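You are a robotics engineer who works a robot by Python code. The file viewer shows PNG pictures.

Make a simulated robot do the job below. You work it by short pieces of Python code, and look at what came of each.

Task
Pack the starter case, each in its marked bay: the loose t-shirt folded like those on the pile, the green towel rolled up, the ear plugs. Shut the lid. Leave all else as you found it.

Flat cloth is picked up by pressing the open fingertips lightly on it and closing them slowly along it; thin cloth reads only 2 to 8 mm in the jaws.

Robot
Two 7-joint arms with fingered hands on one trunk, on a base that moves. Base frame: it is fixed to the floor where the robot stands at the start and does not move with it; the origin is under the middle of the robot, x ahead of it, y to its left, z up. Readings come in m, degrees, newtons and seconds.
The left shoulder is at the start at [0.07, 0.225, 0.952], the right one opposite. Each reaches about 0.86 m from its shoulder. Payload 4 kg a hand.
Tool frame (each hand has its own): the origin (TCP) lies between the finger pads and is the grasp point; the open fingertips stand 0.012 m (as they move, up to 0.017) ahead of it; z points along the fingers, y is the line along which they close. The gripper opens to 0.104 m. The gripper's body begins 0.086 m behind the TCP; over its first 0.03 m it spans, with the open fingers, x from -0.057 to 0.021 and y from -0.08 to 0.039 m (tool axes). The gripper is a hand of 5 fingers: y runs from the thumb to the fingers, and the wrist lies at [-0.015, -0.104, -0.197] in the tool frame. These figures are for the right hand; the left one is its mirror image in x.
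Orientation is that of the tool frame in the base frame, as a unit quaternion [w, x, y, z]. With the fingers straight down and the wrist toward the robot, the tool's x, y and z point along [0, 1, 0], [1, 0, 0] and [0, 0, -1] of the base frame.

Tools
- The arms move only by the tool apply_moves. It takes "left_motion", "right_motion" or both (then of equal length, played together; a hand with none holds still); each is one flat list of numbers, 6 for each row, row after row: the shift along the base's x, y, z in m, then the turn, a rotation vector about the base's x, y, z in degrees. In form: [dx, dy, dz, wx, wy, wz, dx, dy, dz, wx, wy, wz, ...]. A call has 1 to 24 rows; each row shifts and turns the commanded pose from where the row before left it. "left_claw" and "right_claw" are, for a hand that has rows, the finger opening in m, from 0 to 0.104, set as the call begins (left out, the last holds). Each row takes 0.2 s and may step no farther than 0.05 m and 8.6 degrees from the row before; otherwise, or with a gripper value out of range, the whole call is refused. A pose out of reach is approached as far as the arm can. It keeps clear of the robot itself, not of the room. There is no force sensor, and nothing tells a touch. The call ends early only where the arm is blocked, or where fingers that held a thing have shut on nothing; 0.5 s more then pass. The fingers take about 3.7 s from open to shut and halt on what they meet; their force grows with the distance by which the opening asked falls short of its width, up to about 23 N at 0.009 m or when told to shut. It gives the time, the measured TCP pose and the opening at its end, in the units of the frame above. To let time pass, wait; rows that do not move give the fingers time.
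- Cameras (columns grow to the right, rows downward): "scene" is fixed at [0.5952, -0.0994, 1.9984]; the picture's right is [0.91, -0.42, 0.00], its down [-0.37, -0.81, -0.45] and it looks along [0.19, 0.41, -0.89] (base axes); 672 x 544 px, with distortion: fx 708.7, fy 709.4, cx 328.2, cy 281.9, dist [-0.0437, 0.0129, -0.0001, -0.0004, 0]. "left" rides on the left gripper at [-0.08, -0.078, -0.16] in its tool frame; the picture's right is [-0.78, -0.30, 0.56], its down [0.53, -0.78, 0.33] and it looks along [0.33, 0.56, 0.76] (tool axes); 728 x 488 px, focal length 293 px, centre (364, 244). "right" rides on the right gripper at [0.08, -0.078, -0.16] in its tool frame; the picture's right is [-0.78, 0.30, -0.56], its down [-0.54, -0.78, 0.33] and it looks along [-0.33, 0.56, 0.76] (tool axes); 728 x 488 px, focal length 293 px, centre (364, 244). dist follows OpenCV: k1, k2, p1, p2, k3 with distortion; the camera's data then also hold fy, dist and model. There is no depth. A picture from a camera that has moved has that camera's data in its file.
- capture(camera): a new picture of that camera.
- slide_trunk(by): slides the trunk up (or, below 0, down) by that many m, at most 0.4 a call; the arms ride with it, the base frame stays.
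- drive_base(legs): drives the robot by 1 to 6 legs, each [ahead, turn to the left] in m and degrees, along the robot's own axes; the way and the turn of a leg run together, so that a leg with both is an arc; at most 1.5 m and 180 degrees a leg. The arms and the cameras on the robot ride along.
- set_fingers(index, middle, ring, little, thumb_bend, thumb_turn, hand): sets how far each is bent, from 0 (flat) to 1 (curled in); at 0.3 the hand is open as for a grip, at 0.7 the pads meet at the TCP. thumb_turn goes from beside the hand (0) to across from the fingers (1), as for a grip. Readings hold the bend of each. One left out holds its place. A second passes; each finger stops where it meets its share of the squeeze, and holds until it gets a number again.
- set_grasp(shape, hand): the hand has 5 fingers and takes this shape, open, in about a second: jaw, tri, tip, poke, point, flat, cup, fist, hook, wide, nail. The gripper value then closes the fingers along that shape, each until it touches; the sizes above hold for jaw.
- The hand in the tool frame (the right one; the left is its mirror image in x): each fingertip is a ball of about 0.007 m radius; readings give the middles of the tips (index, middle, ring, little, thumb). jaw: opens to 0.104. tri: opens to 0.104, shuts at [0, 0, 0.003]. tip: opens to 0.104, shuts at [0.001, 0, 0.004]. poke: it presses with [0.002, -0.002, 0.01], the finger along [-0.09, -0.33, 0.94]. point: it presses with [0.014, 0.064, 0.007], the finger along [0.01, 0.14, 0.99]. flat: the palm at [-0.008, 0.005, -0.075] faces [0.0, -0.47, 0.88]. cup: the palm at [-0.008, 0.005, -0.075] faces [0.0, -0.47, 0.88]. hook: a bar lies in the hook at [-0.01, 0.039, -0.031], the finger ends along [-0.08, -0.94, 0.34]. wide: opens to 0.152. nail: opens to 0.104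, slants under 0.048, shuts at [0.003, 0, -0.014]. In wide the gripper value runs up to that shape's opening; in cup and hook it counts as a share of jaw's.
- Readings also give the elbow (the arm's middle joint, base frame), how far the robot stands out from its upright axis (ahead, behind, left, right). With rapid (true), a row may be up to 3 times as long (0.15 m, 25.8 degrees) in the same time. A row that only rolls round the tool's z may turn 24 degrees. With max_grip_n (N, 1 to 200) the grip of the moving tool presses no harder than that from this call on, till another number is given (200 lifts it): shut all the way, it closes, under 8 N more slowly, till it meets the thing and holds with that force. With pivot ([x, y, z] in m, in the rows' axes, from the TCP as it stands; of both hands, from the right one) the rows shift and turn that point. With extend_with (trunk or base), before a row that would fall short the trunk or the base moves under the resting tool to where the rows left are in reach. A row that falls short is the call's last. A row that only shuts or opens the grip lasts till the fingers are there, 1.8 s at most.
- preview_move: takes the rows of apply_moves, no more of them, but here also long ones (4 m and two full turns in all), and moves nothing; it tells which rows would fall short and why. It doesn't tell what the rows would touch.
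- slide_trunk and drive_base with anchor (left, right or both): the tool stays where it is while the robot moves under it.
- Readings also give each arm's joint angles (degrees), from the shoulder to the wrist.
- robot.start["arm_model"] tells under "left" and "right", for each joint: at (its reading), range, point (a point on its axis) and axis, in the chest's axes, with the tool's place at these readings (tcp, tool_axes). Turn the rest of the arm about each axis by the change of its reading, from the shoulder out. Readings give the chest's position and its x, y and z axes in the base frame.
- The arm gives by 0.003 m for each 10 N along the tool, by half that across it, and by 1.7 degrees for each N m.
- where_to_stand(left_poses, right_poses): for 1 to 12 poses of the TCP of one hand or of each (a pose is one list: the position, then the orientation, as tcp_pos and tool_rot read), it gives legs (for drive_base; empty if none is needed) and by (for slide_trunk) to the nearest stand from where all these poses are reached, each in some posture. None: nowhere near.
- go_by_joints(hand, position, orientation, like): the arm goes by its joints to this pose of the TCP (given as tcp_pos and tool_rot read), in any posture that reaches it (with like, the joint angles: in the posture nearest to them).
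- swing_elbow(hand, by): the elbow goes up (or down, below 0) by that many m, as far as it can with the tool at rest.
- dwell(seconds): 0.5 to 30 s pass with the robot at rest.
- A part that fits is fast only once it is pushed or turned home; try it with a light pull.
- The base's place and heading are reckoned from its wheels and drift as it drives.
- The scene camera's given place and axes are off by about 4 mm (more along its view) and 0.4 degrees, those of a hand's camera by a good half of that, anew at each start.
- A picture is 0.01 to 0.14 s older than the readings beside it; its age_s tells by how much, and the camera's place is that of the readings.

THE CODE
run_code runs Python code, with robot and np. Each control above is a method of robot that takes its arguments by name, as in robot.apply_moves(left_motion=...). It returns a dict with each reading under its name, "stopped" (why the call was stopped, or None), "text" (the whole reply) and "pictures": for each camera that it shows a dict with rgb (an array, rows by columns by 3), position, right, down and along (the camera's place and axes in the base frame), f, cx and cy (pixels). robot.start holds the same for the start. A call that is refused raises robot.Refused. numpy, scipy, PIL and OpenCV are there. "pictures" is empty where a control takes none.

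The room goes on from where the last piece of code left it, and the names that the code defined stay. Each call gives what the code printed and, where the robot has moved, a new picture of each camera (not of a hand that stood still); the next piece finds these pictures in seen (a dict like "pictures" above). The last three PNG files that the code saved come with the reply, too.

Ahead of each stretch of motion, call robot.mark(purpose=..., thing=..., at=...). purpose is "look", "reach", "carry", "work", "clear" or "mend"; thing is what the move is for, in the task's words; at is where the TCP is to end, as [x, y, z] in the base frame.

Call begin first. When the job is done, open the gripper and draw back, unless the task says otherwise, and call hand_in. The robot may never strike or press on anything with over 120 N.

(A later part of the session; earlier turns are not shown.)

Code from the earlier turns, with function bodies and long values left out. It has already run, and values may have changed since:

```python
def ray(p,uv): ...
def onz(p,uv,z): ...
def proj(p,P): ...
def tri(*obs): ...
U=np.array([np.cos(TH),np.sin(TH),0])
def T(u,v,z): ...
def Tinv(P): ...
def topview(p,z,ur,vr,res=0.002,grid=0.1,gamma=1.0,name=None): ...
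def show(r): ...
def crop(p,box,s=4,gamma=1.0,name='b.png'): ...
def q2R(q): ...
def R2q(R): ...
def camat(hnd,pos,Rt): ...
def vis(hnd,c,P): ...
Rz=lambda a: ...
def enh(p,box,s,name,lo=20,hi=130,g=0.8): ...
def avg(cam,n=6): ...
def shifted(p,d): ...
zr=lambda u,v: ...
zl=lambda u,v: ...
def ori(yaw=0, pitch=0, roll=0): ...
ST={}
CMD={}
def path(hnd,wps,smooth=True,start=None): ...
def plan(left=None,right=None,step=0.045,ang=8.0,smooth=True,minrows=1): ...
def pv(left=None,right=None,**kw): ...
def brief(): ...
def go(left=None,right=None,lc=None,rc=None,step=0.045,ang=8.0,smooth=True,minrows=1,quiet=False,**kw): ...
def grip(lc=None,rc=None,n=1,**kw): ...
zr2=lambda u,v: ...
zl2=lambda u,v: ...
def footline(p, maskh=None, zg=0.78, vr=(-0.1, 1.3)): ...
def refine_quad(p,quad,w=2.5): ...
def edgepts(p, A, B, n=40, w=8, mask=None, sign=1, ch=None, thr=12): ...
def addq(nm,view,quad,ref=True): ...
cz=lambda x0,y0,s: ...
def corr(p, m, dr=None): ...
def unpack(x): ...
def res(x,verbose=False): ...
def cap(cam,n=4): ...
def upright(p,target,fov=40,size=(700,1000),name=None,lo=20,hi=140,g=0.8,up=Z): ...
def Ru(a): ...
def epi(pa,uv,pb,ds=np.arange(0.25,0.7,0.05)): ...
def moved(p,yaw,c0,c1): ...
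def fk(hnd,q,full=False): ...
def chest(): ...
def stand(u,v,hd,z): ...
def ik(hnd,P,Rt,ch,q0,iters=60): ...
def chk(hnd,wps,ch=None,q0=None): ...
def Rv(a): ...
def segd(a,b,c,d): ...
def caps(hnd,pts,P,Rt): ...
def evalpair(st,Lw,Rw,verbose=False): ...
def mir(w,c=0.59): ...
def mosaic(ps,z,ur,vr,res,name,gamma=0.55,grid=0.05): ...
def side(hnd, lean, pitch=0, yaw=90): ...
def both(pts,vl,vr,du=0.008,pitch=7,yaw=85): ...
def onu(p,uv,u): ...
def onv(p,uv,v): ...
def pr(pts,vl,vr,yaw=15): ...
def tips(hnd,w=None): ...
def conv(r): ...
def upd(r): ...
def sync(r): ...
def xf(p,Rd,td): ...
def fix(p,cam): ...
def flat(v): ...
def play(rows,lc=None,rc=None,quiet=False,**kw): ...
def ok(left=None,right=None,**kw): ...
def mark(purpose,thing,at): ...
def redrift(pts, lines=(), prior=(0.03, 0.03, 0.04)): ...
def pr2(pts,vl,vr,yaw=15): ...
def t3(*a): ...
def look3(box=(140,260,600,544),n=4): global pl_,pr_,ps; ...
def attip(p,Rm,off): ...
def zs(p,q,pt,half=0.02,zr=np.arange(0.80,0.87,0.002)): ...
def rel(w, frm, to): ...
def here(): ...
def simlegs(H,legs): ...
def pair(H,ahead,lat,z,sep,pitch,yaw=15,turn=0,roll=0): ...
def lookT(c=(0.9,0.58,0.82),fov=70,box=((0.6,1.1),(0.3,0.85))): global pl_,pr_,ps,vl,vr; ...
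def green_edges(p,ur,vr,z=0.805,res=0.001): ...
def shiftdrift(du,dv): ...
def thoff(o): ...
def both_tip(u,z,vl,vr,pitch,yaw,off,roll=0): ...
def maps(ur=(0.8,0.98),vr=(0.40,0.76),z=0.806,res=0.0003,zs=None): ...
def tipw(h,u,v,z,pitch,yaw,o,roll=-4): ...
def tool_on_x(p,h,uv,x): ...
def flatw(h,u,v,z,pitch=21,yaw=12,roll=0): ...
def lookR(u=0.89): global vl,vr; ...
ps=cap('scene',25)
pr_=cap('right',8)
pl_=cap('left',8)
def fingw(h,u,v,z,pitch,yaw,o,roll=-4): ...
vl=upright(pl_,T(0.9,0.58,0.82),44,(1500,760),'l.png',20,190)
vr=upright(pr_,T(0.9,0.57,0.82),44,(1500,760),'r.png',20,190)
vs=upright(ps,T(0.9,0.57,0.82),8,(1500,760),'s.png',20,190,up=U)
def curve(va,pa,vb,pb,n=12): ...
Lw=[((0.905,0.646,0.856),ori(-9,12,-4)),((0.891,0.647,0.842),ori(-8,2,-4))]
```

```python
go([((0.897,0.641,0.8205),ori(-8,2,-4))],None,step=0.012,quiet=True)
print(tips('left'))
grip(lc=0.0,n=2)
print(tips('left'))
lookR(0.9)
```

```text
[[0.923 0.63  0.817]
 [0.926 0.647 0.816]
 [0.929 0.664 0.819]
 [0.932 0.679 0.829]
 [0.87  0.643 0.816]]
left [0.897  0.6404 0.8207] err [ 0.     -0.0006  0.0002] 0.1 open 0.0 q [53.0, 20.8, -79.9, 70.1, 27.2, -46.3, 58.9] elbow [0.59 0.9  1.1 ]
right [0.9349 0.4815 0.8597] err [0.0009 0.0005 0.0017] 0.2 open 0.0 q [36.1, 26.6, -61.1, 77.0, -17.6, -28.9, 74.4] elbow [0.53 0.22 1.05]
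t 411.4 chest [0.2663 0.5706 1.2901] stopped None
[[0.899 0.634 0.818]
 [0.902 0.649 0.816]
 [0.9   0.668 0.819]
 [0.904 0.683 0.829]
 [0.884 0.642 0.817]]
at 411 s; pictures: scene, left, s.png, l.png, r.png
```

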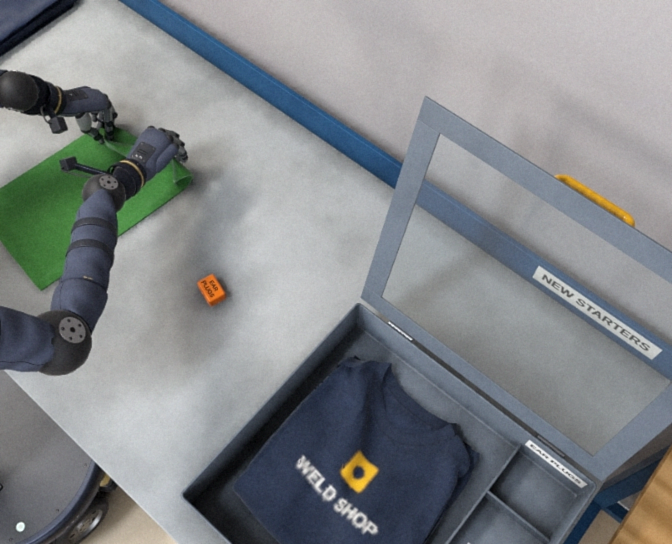

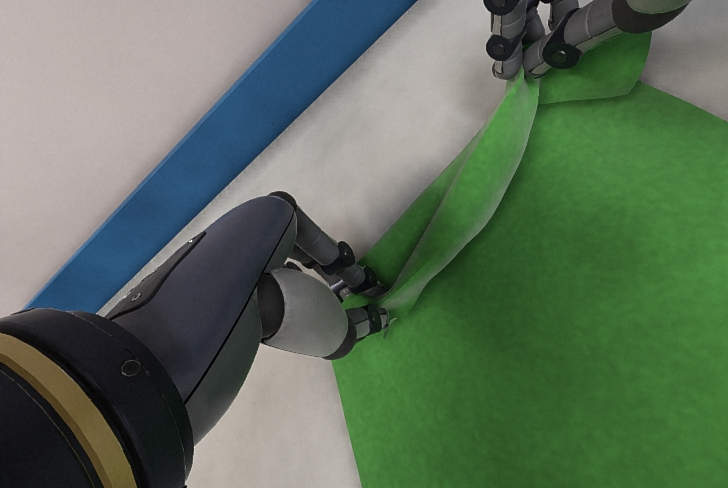

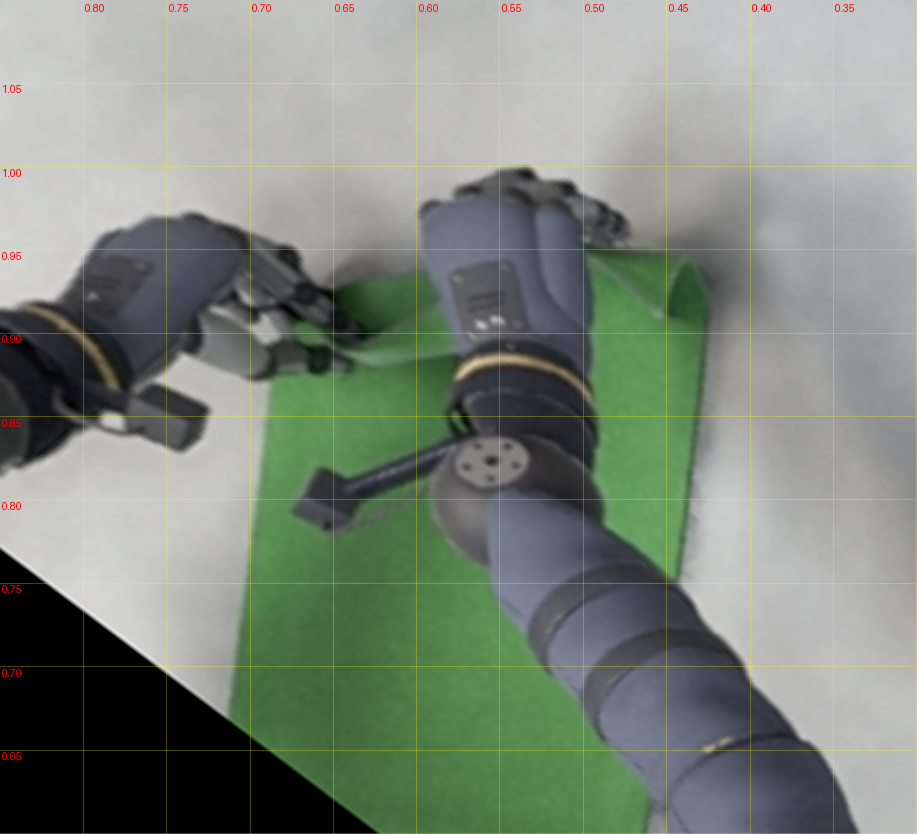

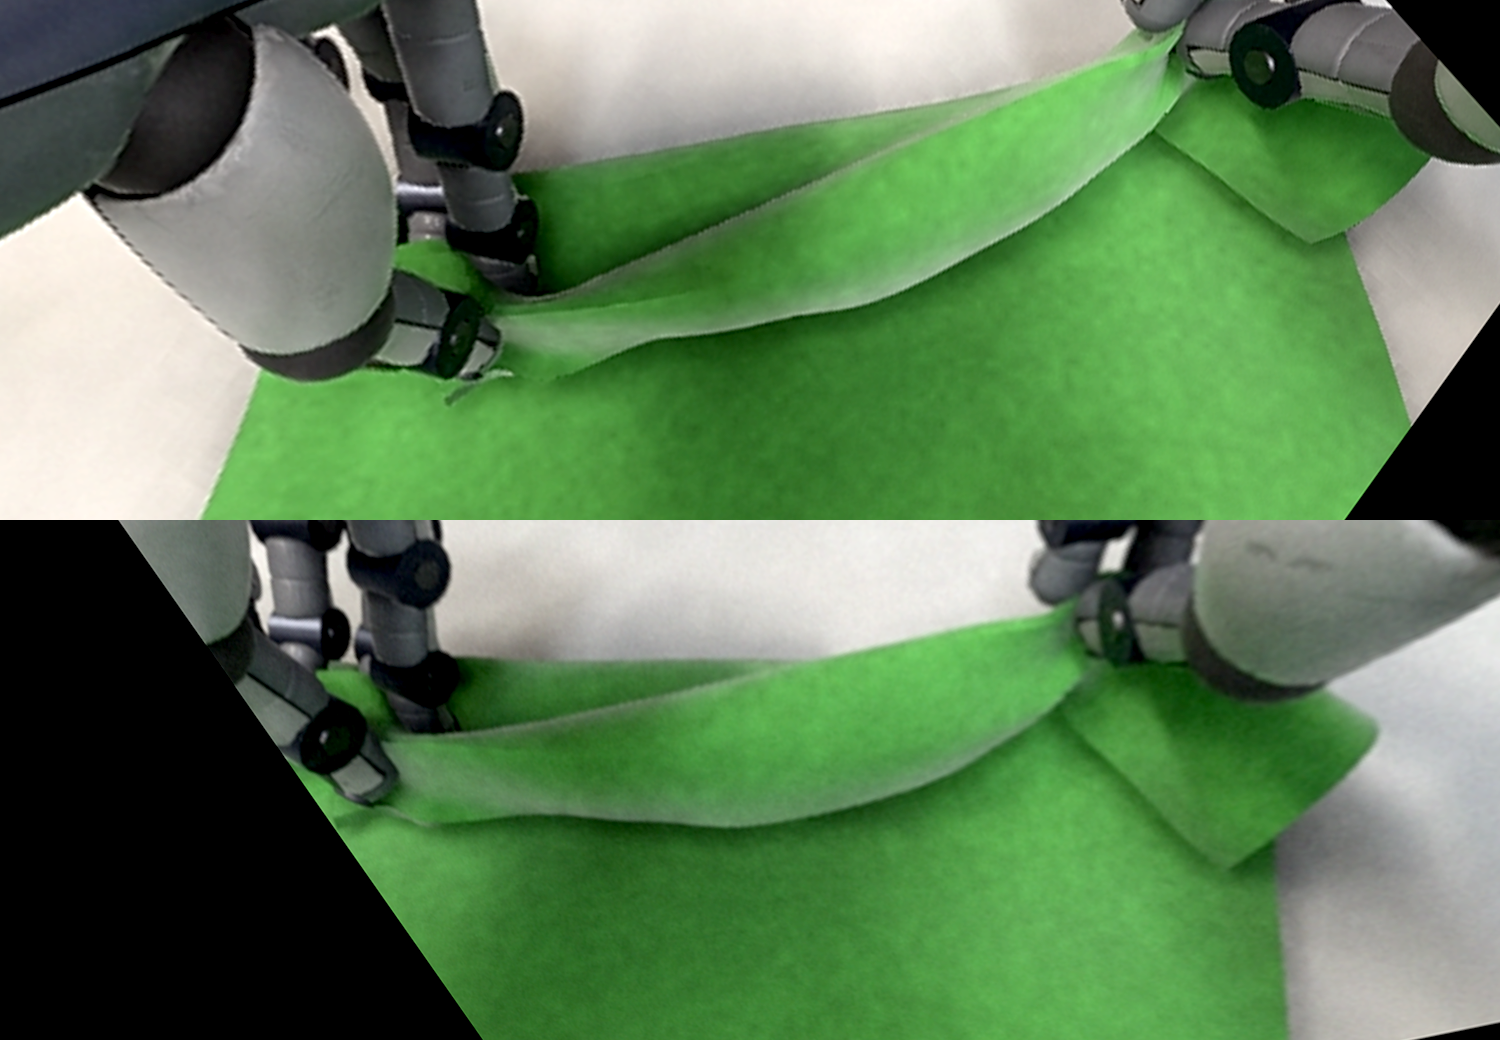

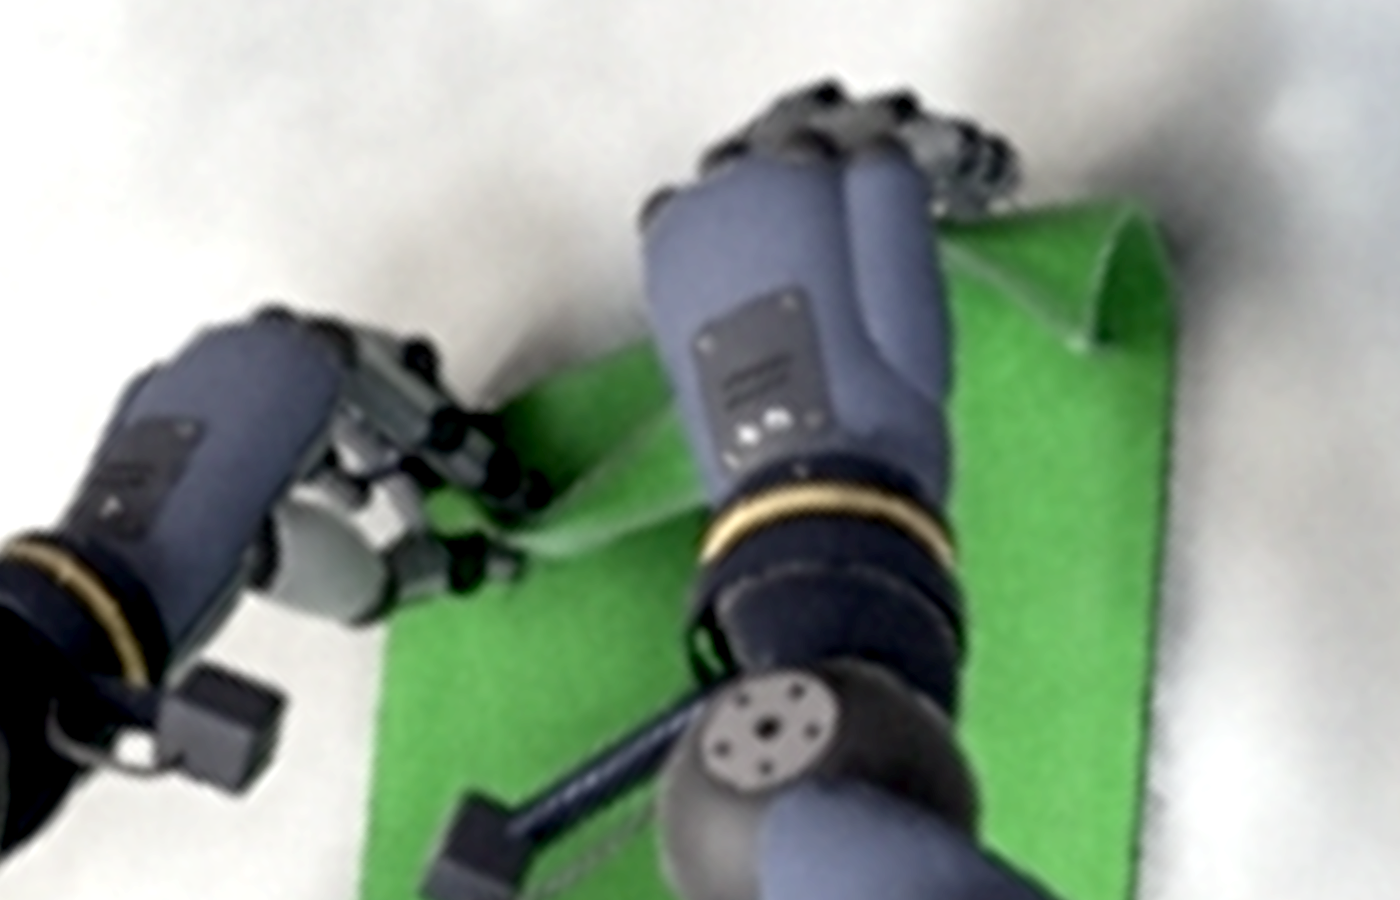

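```python
mark('work','green towel',(0.932,0.662,0.86))
Lw=[((0.908,0.648,0.842),ori(-9,12,-4)),((0.932,0.660,0.859),ori(-12,30,-4))]
print(ok(Lw,None))
go(Lw,None,step=0.015)
lookR(0.92)
```

```text
(True, 'ok 4')
left [0.932  0.6579 0.8592] err [-0.     -0.0021  0.0002] 0.5 open 0.0 q [40.2, 26.0, -68.0, 75.8, -19.5, -29.2, 81.0] elbow [0.53 0.93 1.06]
right [0.9348 0.4834 0.8599] err [0.0008 0.0024 0.0019] 0.3 open 0.0 q [36.1, 26.5, -61.1, 77.0, -17.6, -28.9, 74.4] elbow [0.53 0.22 1.05]
t 412.8 chest [0.2665 0.5709 1.2899] stopped None
at 413 s; pictures: scene, left, s.png, l.png, r.png
```

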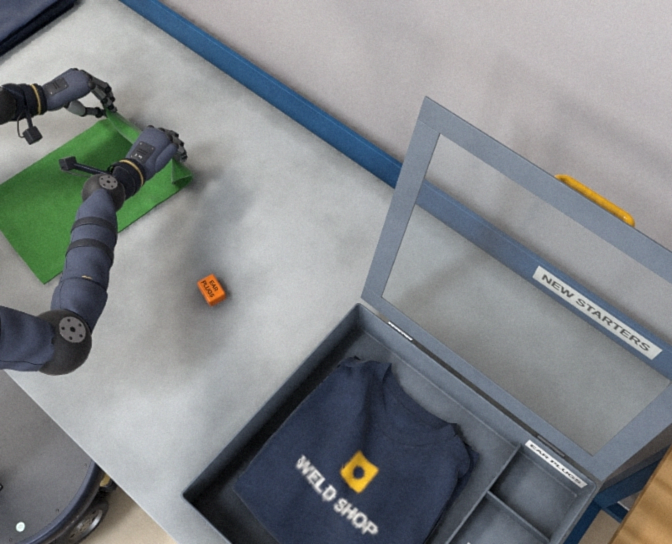

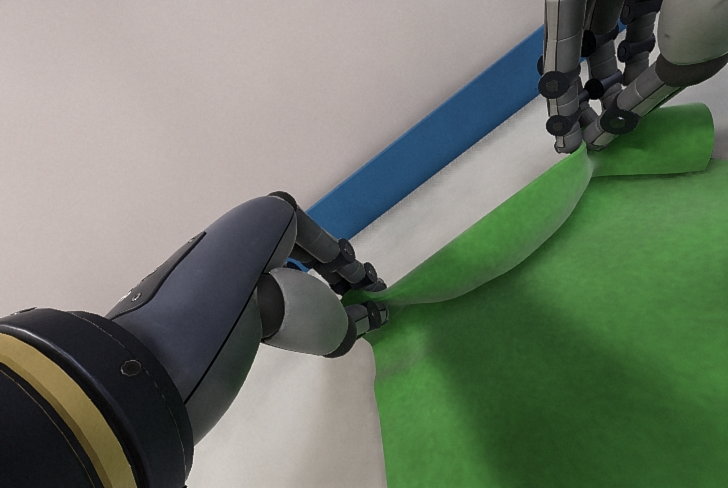

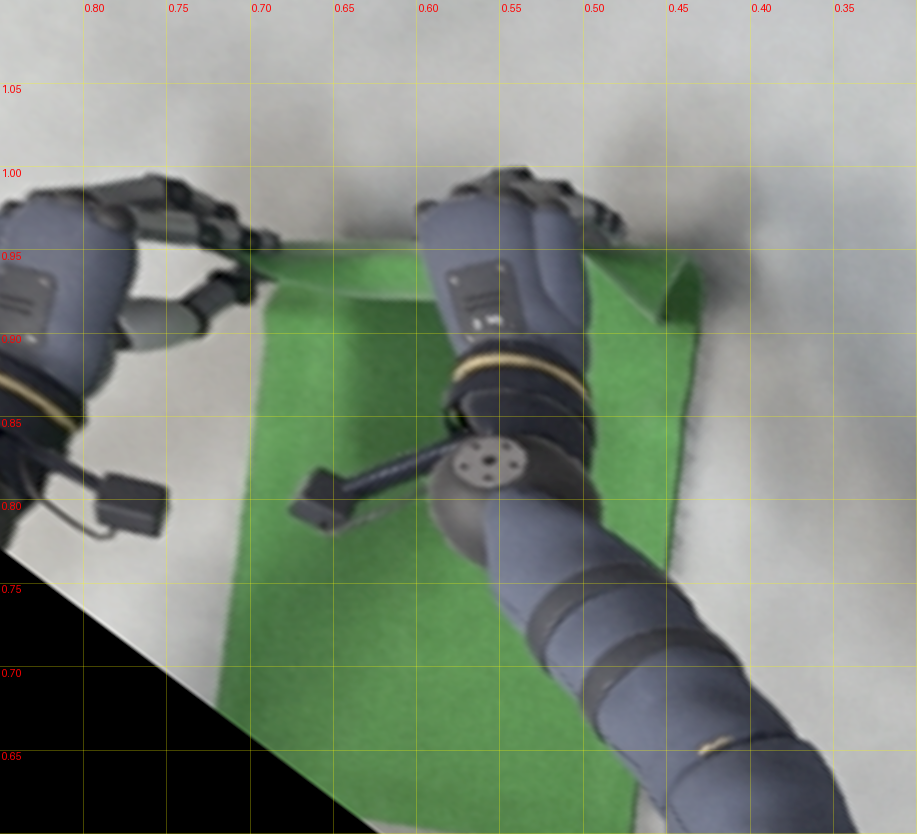

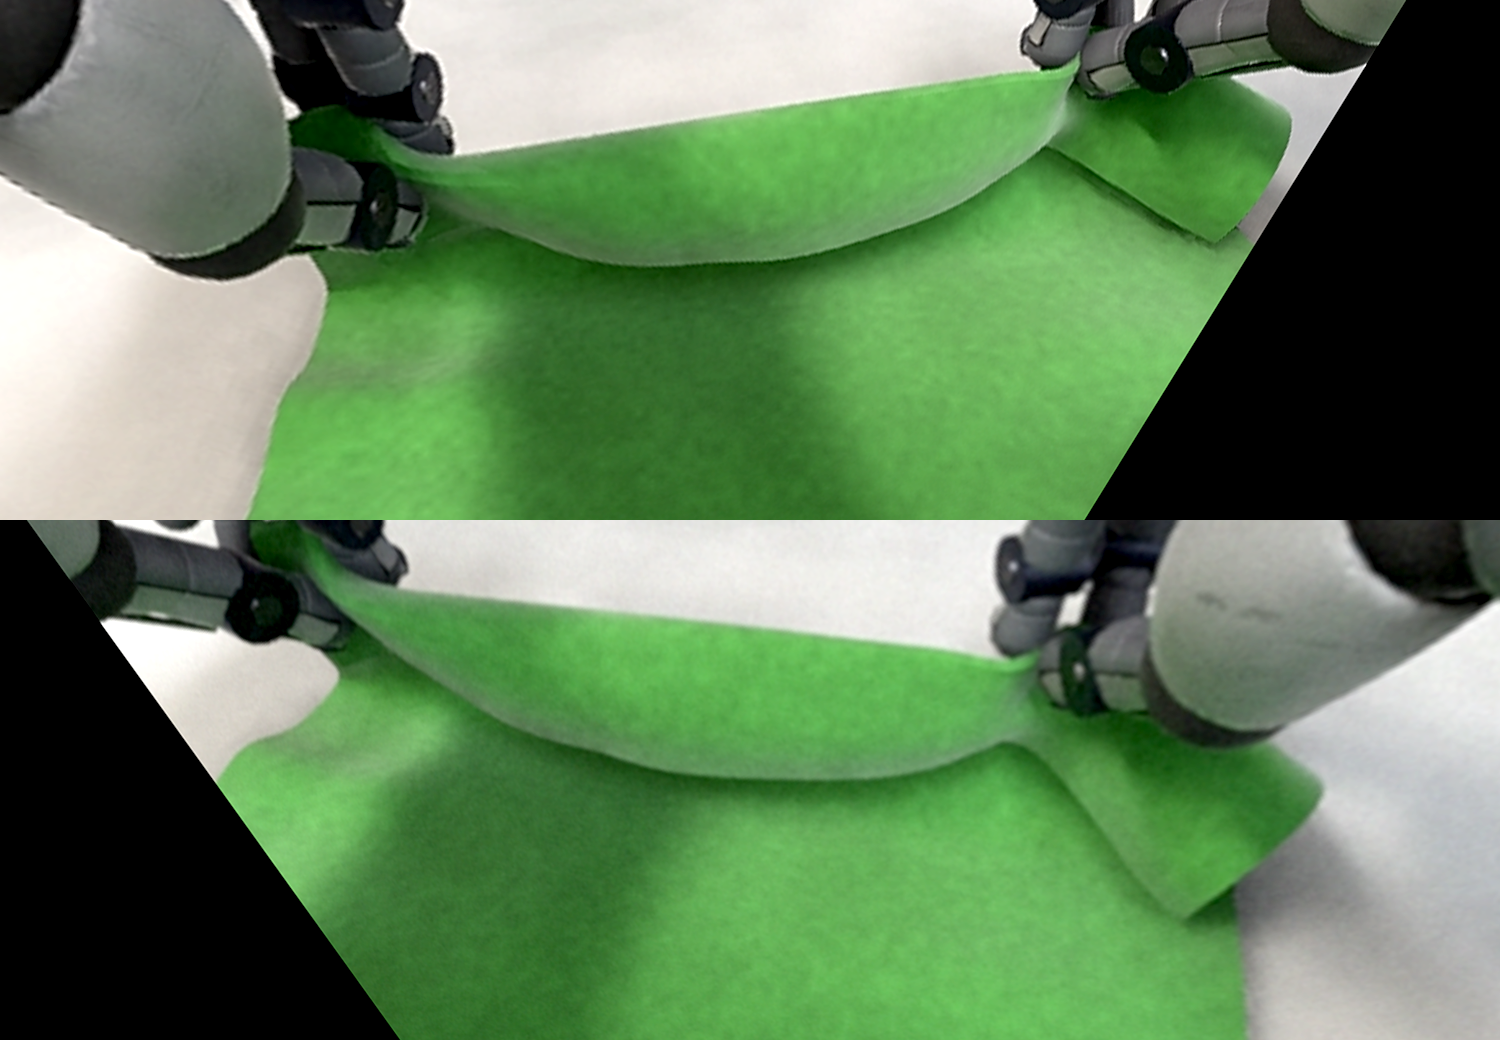

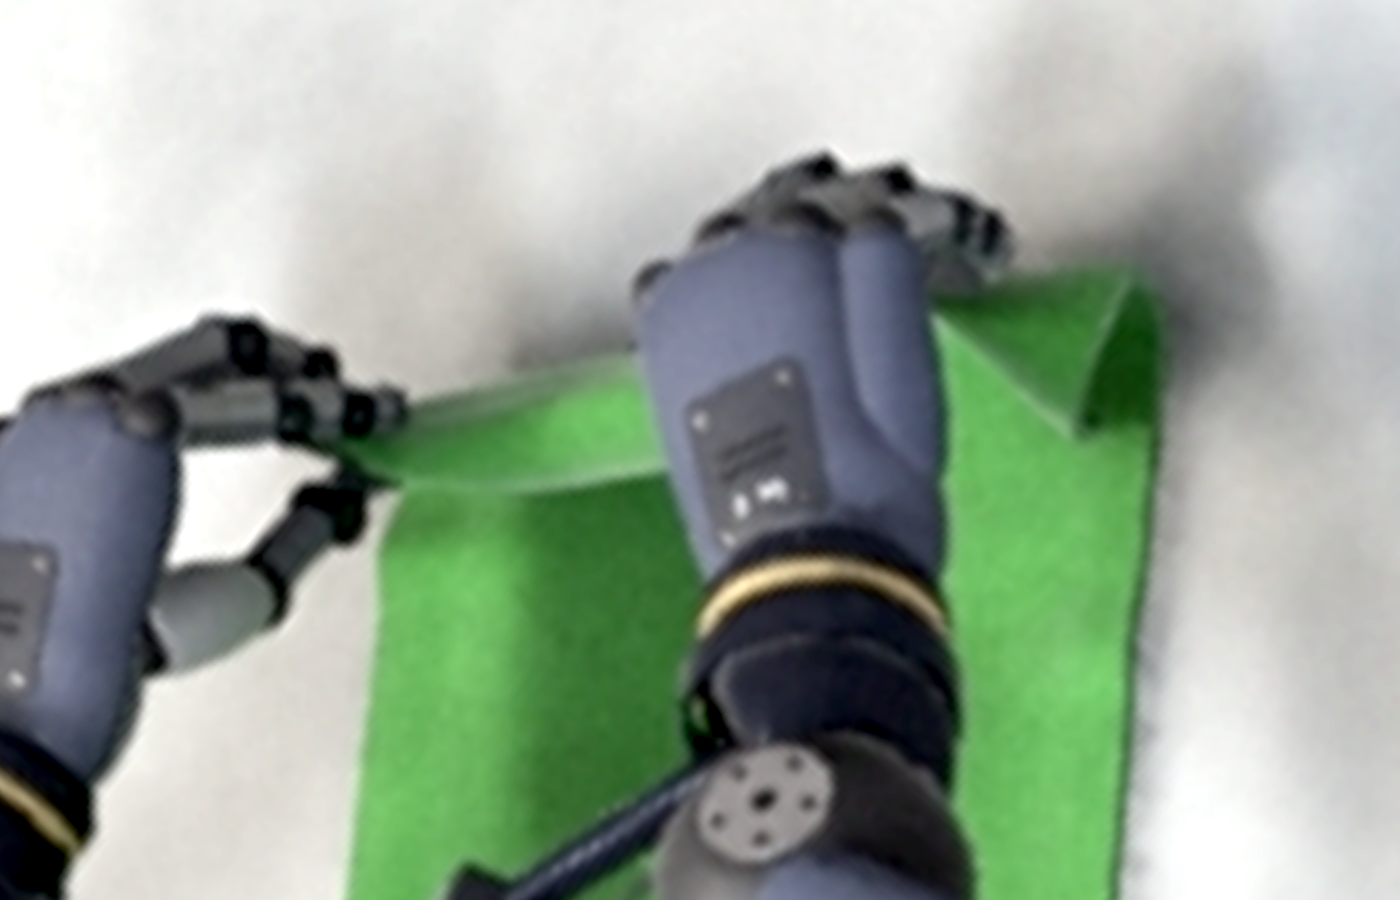

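```python
def curve2(va,pa,vb,pb,n=8):
    pa=np.array(pa,float);pb=np.array(pb,float)
    def rs(p,m):
        s=np.r_[0,np.cumsum(np.linalg.norm(np.diff(p,axis=0),axis=1))];t=np.linspace(0,s[-1],m)
        return np.stack([np.interp(t,s,p[:,i]) for i in range(2)],1)
    A=rs(pa,n);B=rs(pb,250)
    for a in A:
        res=[tri((va,a),(vb,b)) for b in B];e=np.array([max(r[1]) for r in res]);i=int(np.argmin(e))
        print(a.round(),Tinv(res[i][0]).round(4),e[i],B[i].round())
vs=upright(ps,T(0.92,0.57,0.82),9,(1400,900),None,20,190,up=U)
curve2(vl,[(470,215),(540,248),(600,263),(680,266),(780,260),(850,245)],vs,[(400,485),(470,490),(540,490),(600,482),(665,470)],7)
print('kink',t3((vl,(1045,147)),(vr,(1005,742-520))))
print('corner',t3((vl,(1215,242)),(vr,(1187,917-520))),t3((vl,(1215,242)),(vs,(1085,435))))
curve2(vl,[(540,248),(600,263),(680,266),(780,260),(850,245),(950,208),(1045,147)],vr,[(x,y-520) for x,y in [(400,650),(520,722),(600,752),(680,772),(800,780),(900,772),(1005,742)]],7)
print(tips('left'),tips('right'))
```

```text
[470. 215.] [0.9149 0.6415 0.8518] 0.0001 [419. 486.]
[529. 243.] [0.9143 0.6311 0.8422] 0.0 [472. 490.]
[591. 261.] [0.9139 0.6187 0.8344] 0.0 [525. 490.]
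[656. 265.] [0.914  0.6042 0.8294] 0.0 [578. 485.]
[721. 264.] [0.9146 0.5886 0.8256] 0.0 [632. 476.]
[786. 259.] [0.9121 0.5743 0.8279] 0.0017 [665. 470.]
[850. 245.] [0.9054 0.5634 0.8387] 0.0048 [665. 470.]
kink (array([0.9356, 0.491 , 0.8285]), [0.0008, 0.0008])
corner (array([0.9103, 0.4454, 0.8046]), [0.0011, 0.0011]) (array([0.905 , 0.4522, 0.8104]), [0.001, 0.001])
[540. 248.] [0.9349 0.6301 0.823 ] 0.0 [468. 171.]
[627. 264.] [0.9324 0.6095 0.8148] 0.0 [542. 210.]
[716. 264.] [0.9289 0.5869 0.8126] 0.0 [620. 237.]
[804. 255.] [0.9162 0.5672 0.8225] 0.0004 [677. 251.]
[889. 230.] [0.8894 0.5586 0.8498] 0.0 [674. 251.]
[970. 195.] [0.8591 0.5614 0.8822] 0.0 [586. 227.]
[1045.  147.] [0.8425 0.5633 0.9025] 0.0 [497. 188.]
[[0.937 0.649 0.858]
 [0.941 0.665 0.857]
 [0.938 0.685 0.857]
 [0.938 0.701 0.867]
 [0.924 0.658 0.851]] [[0.94  0.493 0.859]
 [0.945 0.474 0.859]
 [0.942 0.456 0.858]
 [0.942 0.44  0.868]
 [0.933 0.483 0.856]]
at 413 s; pictures: none, as the robot has not moved
```

```python
Lw,Rw=pr2([(0.918,0.857,40,-4),(0.900,0.850,48,-4)],0.6565,0.4835,12)
print(ok(Lw,Rw))
mark('work','green towel',(0.885,0.657,0.825))
go(Lw,Rw,step=0.012)
lookR(0.9)
```

```text
(True, 'ok 3')
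left [0.9007 0.6561 0.8496] err [ 0.0007 -0.0004 -0.0004] 0.1 open 0.0 q [20.2, 20.1, -48.8, 74.2, -83.9, -23.0, 119.5] elbow [0.45 0.9  1.  ]
right [0.9015 0.4843 0.8513] err [0.0015 0.0008 0.0013] 0.2 open 0.0 q [15.4, 18.3, -39.7, 76.1, -86.8, -18.4, 116.3] elbow [0.44 0.26 0.99]
t 414.1 chest [0.2667 0.5707 1.2896] stopped None
at 414 s; pictures: scene, right, left, s.png, l.png, r.png
```

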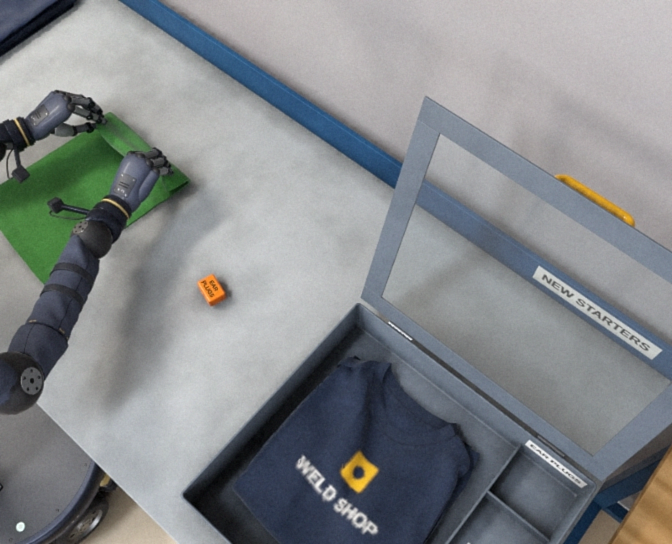

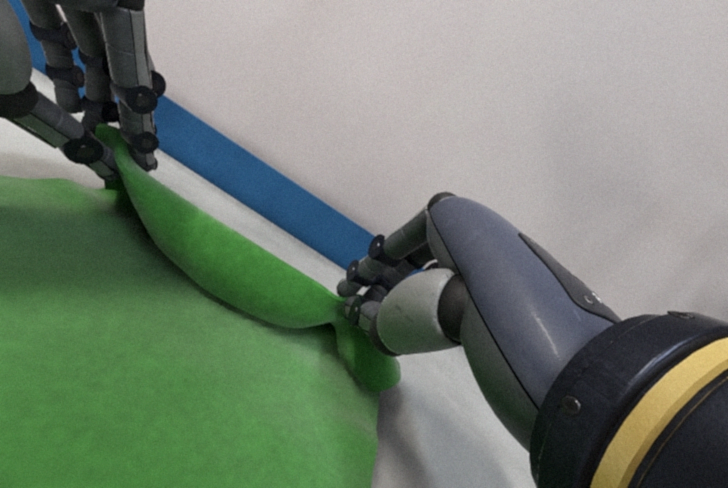

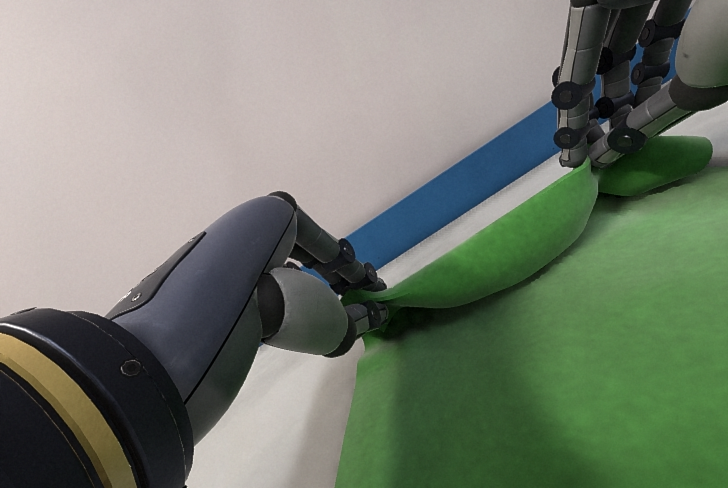

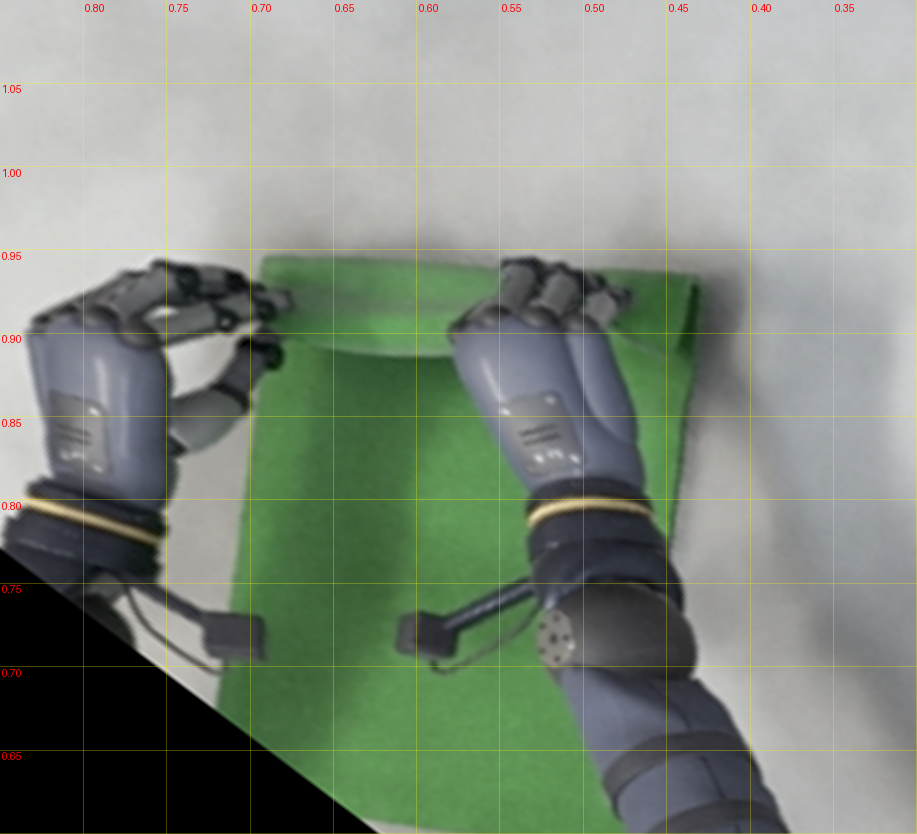

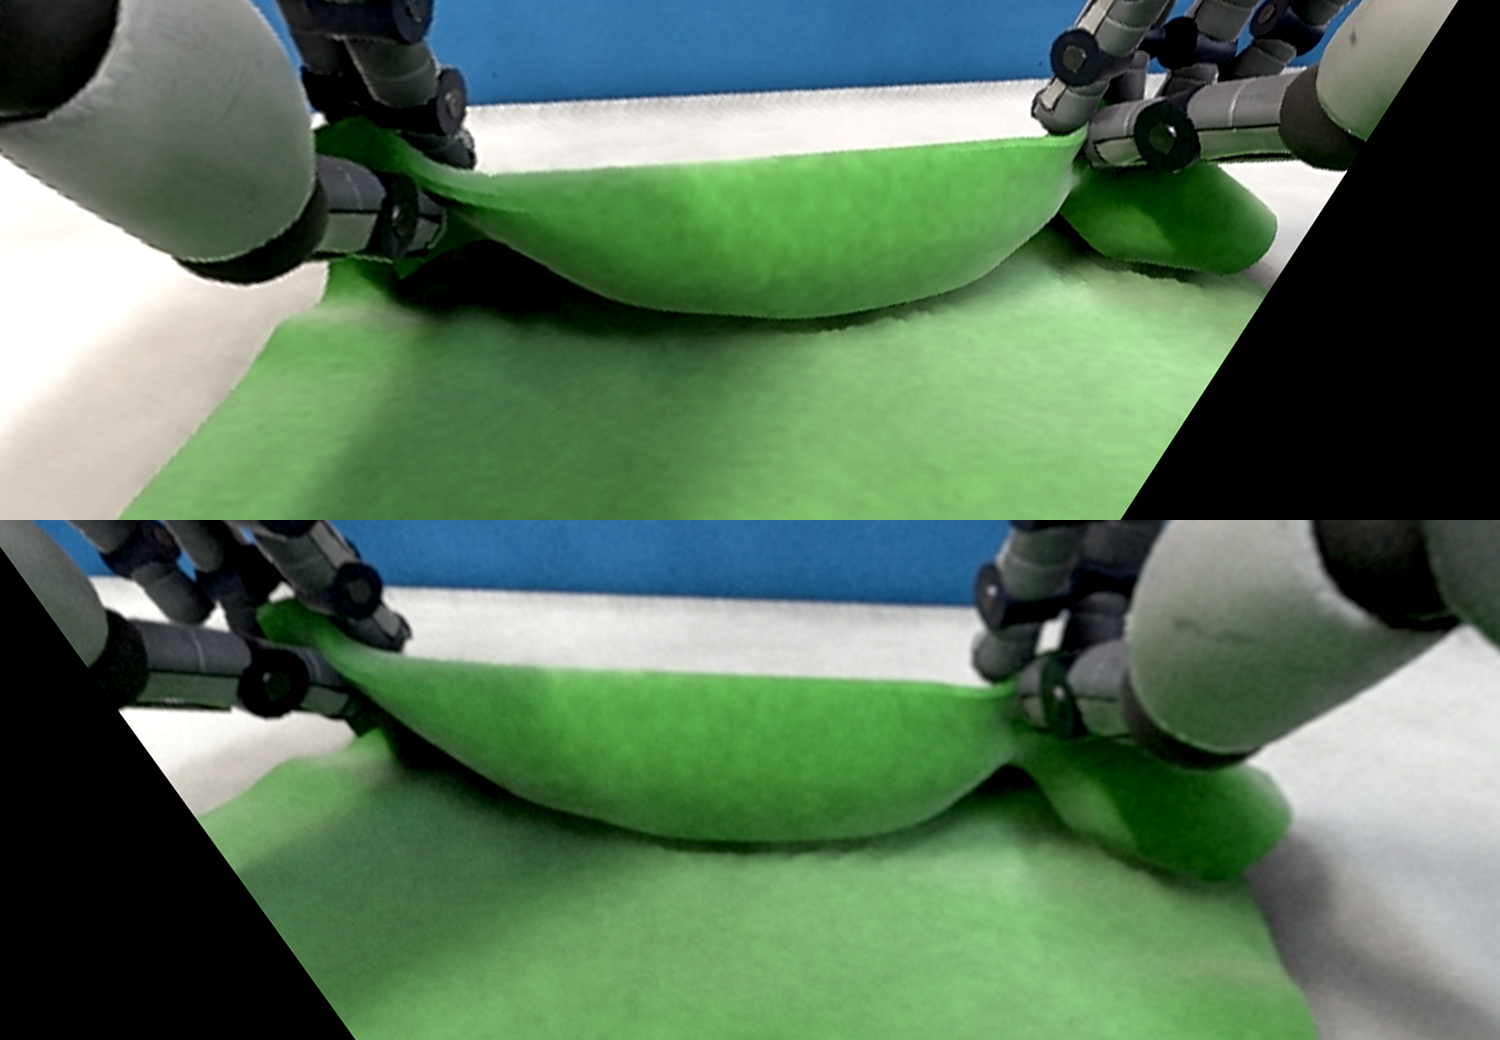

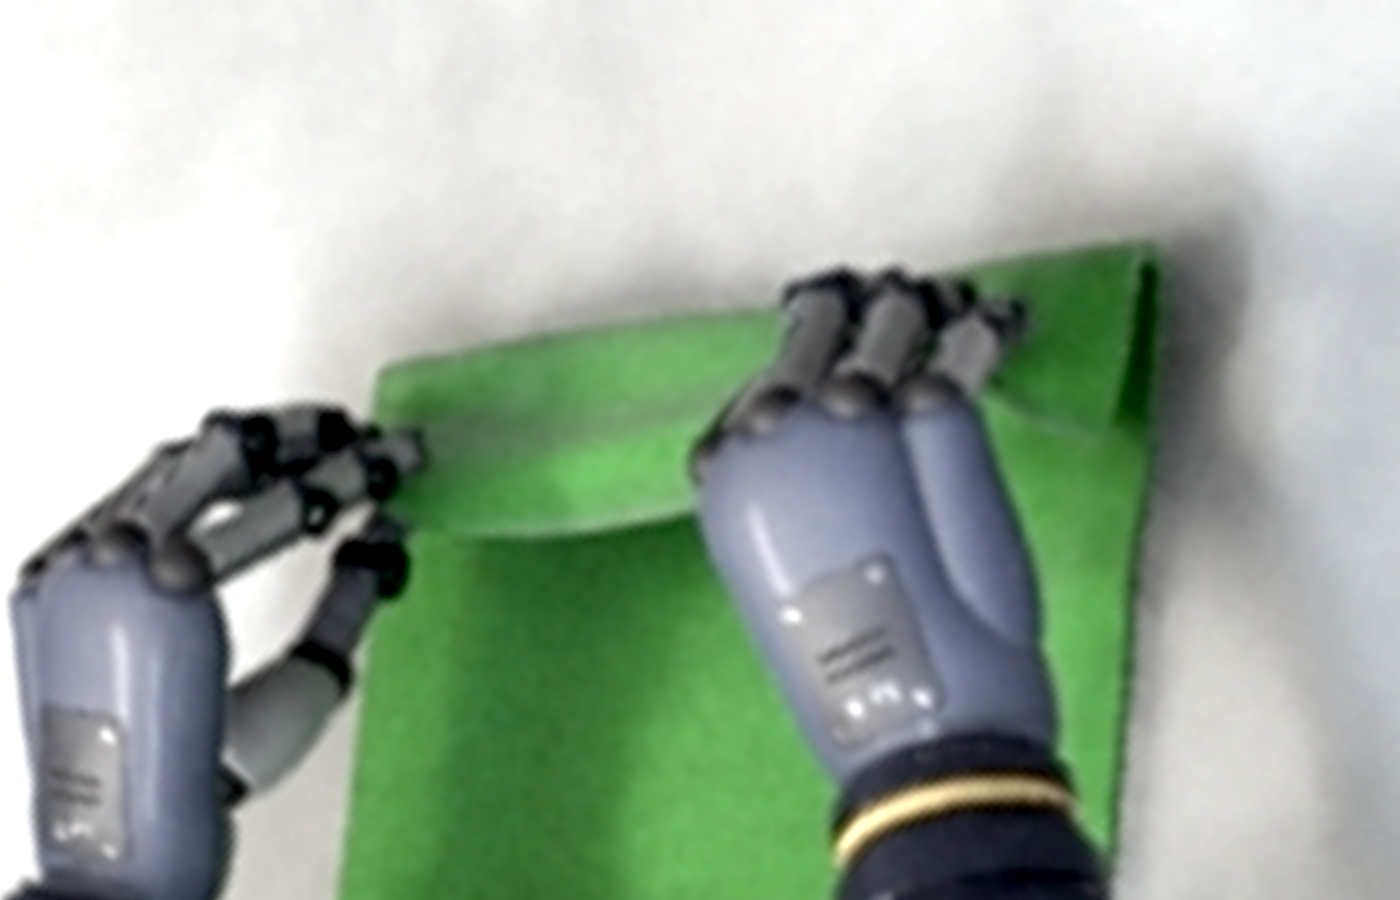

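```python
for px in[(780,158),(780,318),(780,331),(600,295),(950,292)]:
    print(px,[Tinv(onu(vl,px,u)).round(3)[1:] for u in(0.88,0.89,0.90,0.91,0.92)])
vs=upright(ps,T(0.9,0.57,0.82),9,(1400,900),None,20,190,up=U)
for px in[(640,527),(640,420),(640,325),(1140,243),(1110,430),(382,370)]:
    print(px,[Tinv(onz(vs,px,z)).round(3)[:2] for z in(0.81,0.82,0.83,0.845)])
topview(ps,0.805,(0.5,1.0),(0.35,0.8),0.0006,0.05,0.8,'s.png');
```

```text
(780, 158) [array([0.578, 0.851]), array([0.575, 0.848]), array([0.573, 0.845]), array([0.57 , 0.842]), array([0.567, 0.84 ])]
(780, 318) [array([0.578, 0.814]), array([0.575, 0.808]), array([0.572, 0.803]), array([0.569, 0.798]), array([0.567, 0.793])]
(780, 331) [array([0.578, 0.81 ]), array([0.575, 0.805]), array([0.572, 0.799]), array([0.569, 0.794]), array([0.566, 0.788])]
(600, 295) [array([0.618, 0.824]), array([0.617, 0.819]), array([0.617, 0.814]), array([0.617, 0.81 ]), array([0.616, 0.805])]
(950, 292) [array([0.536, 0.816]), array([0.53 , 0.811]), array([0.525, 0.805]), array([0.52, 0.8 ]), array([0.515, 0.795])]
(640, 527) [array([0.885, 0.598]), array([0.882, 0.59 ]), array([0.879, 0.582]), array([0.874, 0.571])]
(640, 420) [array([0.915, 0.598]), array([0.912, 0.59 ]), array([0.908, 0.583]), array([0.903, 0.571])]
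(640, 325) [array([0.942, 0.598]), array([0.939, 0.59 ]), array([0.935, 0.583]), array([0.929, 0.571])]
(1140, 243) [array([0.935, 0.435]), array([0.931, 0.429]), array([0.928, 0.423]), array([0.922, 0.413])]
(1110, 430) [array([0.887, 0.446]), array([0.884, 0.439]), array([0.88 , 0.433]), array([0.876, 0.423])]
(382, 370) [array([0.946, 0.691]), array([0.942, 0.682]), array([0.938, 0.674]), array([0.932, 0.661])]
at 414 s; pictures: s.png
```

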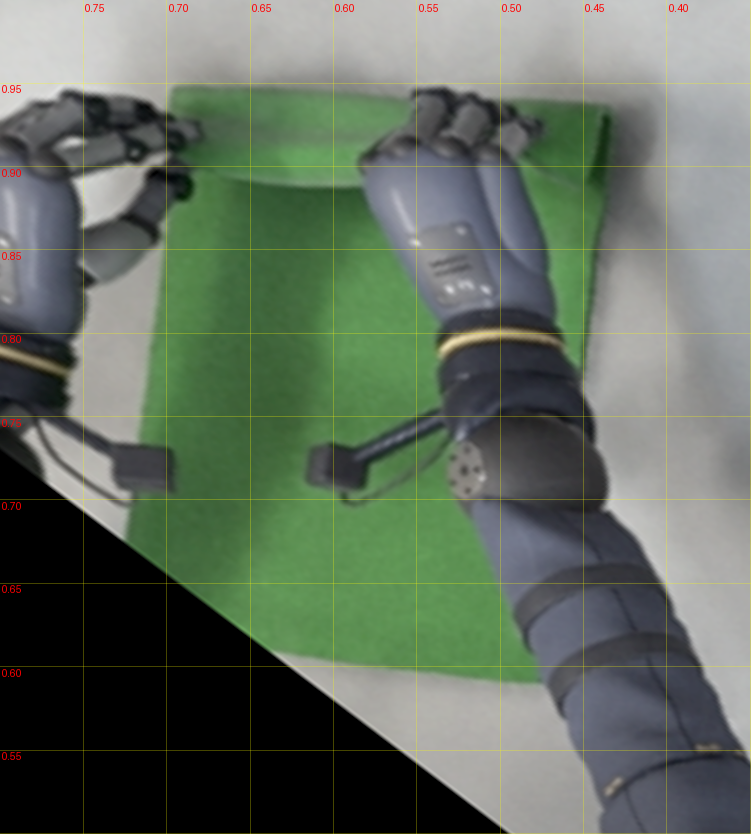

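```python
SK=-6.4;AX=np.array([np.cos(np.radians(SK)),np.sin(np.radians(SK))]);BX=np.array([-AX[1],AX[0]]);C0=np.array([0.94,0.566])
def tw(s,lat,z):
    q=C0+AX*(s-0.94)+BX*lat;return (q[0],q[1],z)
def twinv(p):
    d=np.array(p[:2])-C0;return np.array([0.94+d@AX,d@BX,p[2]]).round(4)
def both(pts,ll,lr,yaw=12,roll=-4):
    return [(tw(s,ll,z),ori(SK-yaw,p,roll)) for s,z,p in pts],[(tw(s,lr,z),ori(SK+yaw,p,-roll)) for s,z,p in pts]
print(twinv(Tinv(CMD['left'][0])),twinv(Tinv(CMD['right'][0])))
Lw,Rw=both([(0.878,0.843,49),(0.864,0.836,50),(0.861,0.827,50)],0.0865,-0.0865)
Lw=[((0.897,0.6565,0.8445),ori(-14,48,-4))]+Lw;Rw=[((0.891,0.4835,0.8445),ori(10,48,4))]+Rw
print(ok(Lw,Rw))
go(Lw,Rw,step=0.008)
lookR(0.88)
```

```text
[0.8902 0.0855 0.85  ] [ 0.9094 -0.0864  0.85  ]
(True, 'ok 2')
left [0.8712 0.66   0.8264] err [ 0.0001 -0.0008 -0.0006] 0.2 open 0.0 q [22.0, 25.7, -59.0, 72.1, -101.3, -27.5, 143.7] elbow [0.45 0.93 1.01]
right [0.8529 0.4894 0.8283] err [0.0011 0.0006 0.0013] 0.4 open 0.0 q [7.9, 16.1, -41.1, 78.8, -92.7, -29.9, 118.0] elbow [0.4  0.27 0.97]
t 416.2 chest [0.2666 0.5706 1.2896] stopped None
at 416 s; pictures: scene, right, left, s.png, l.png, r.png
```

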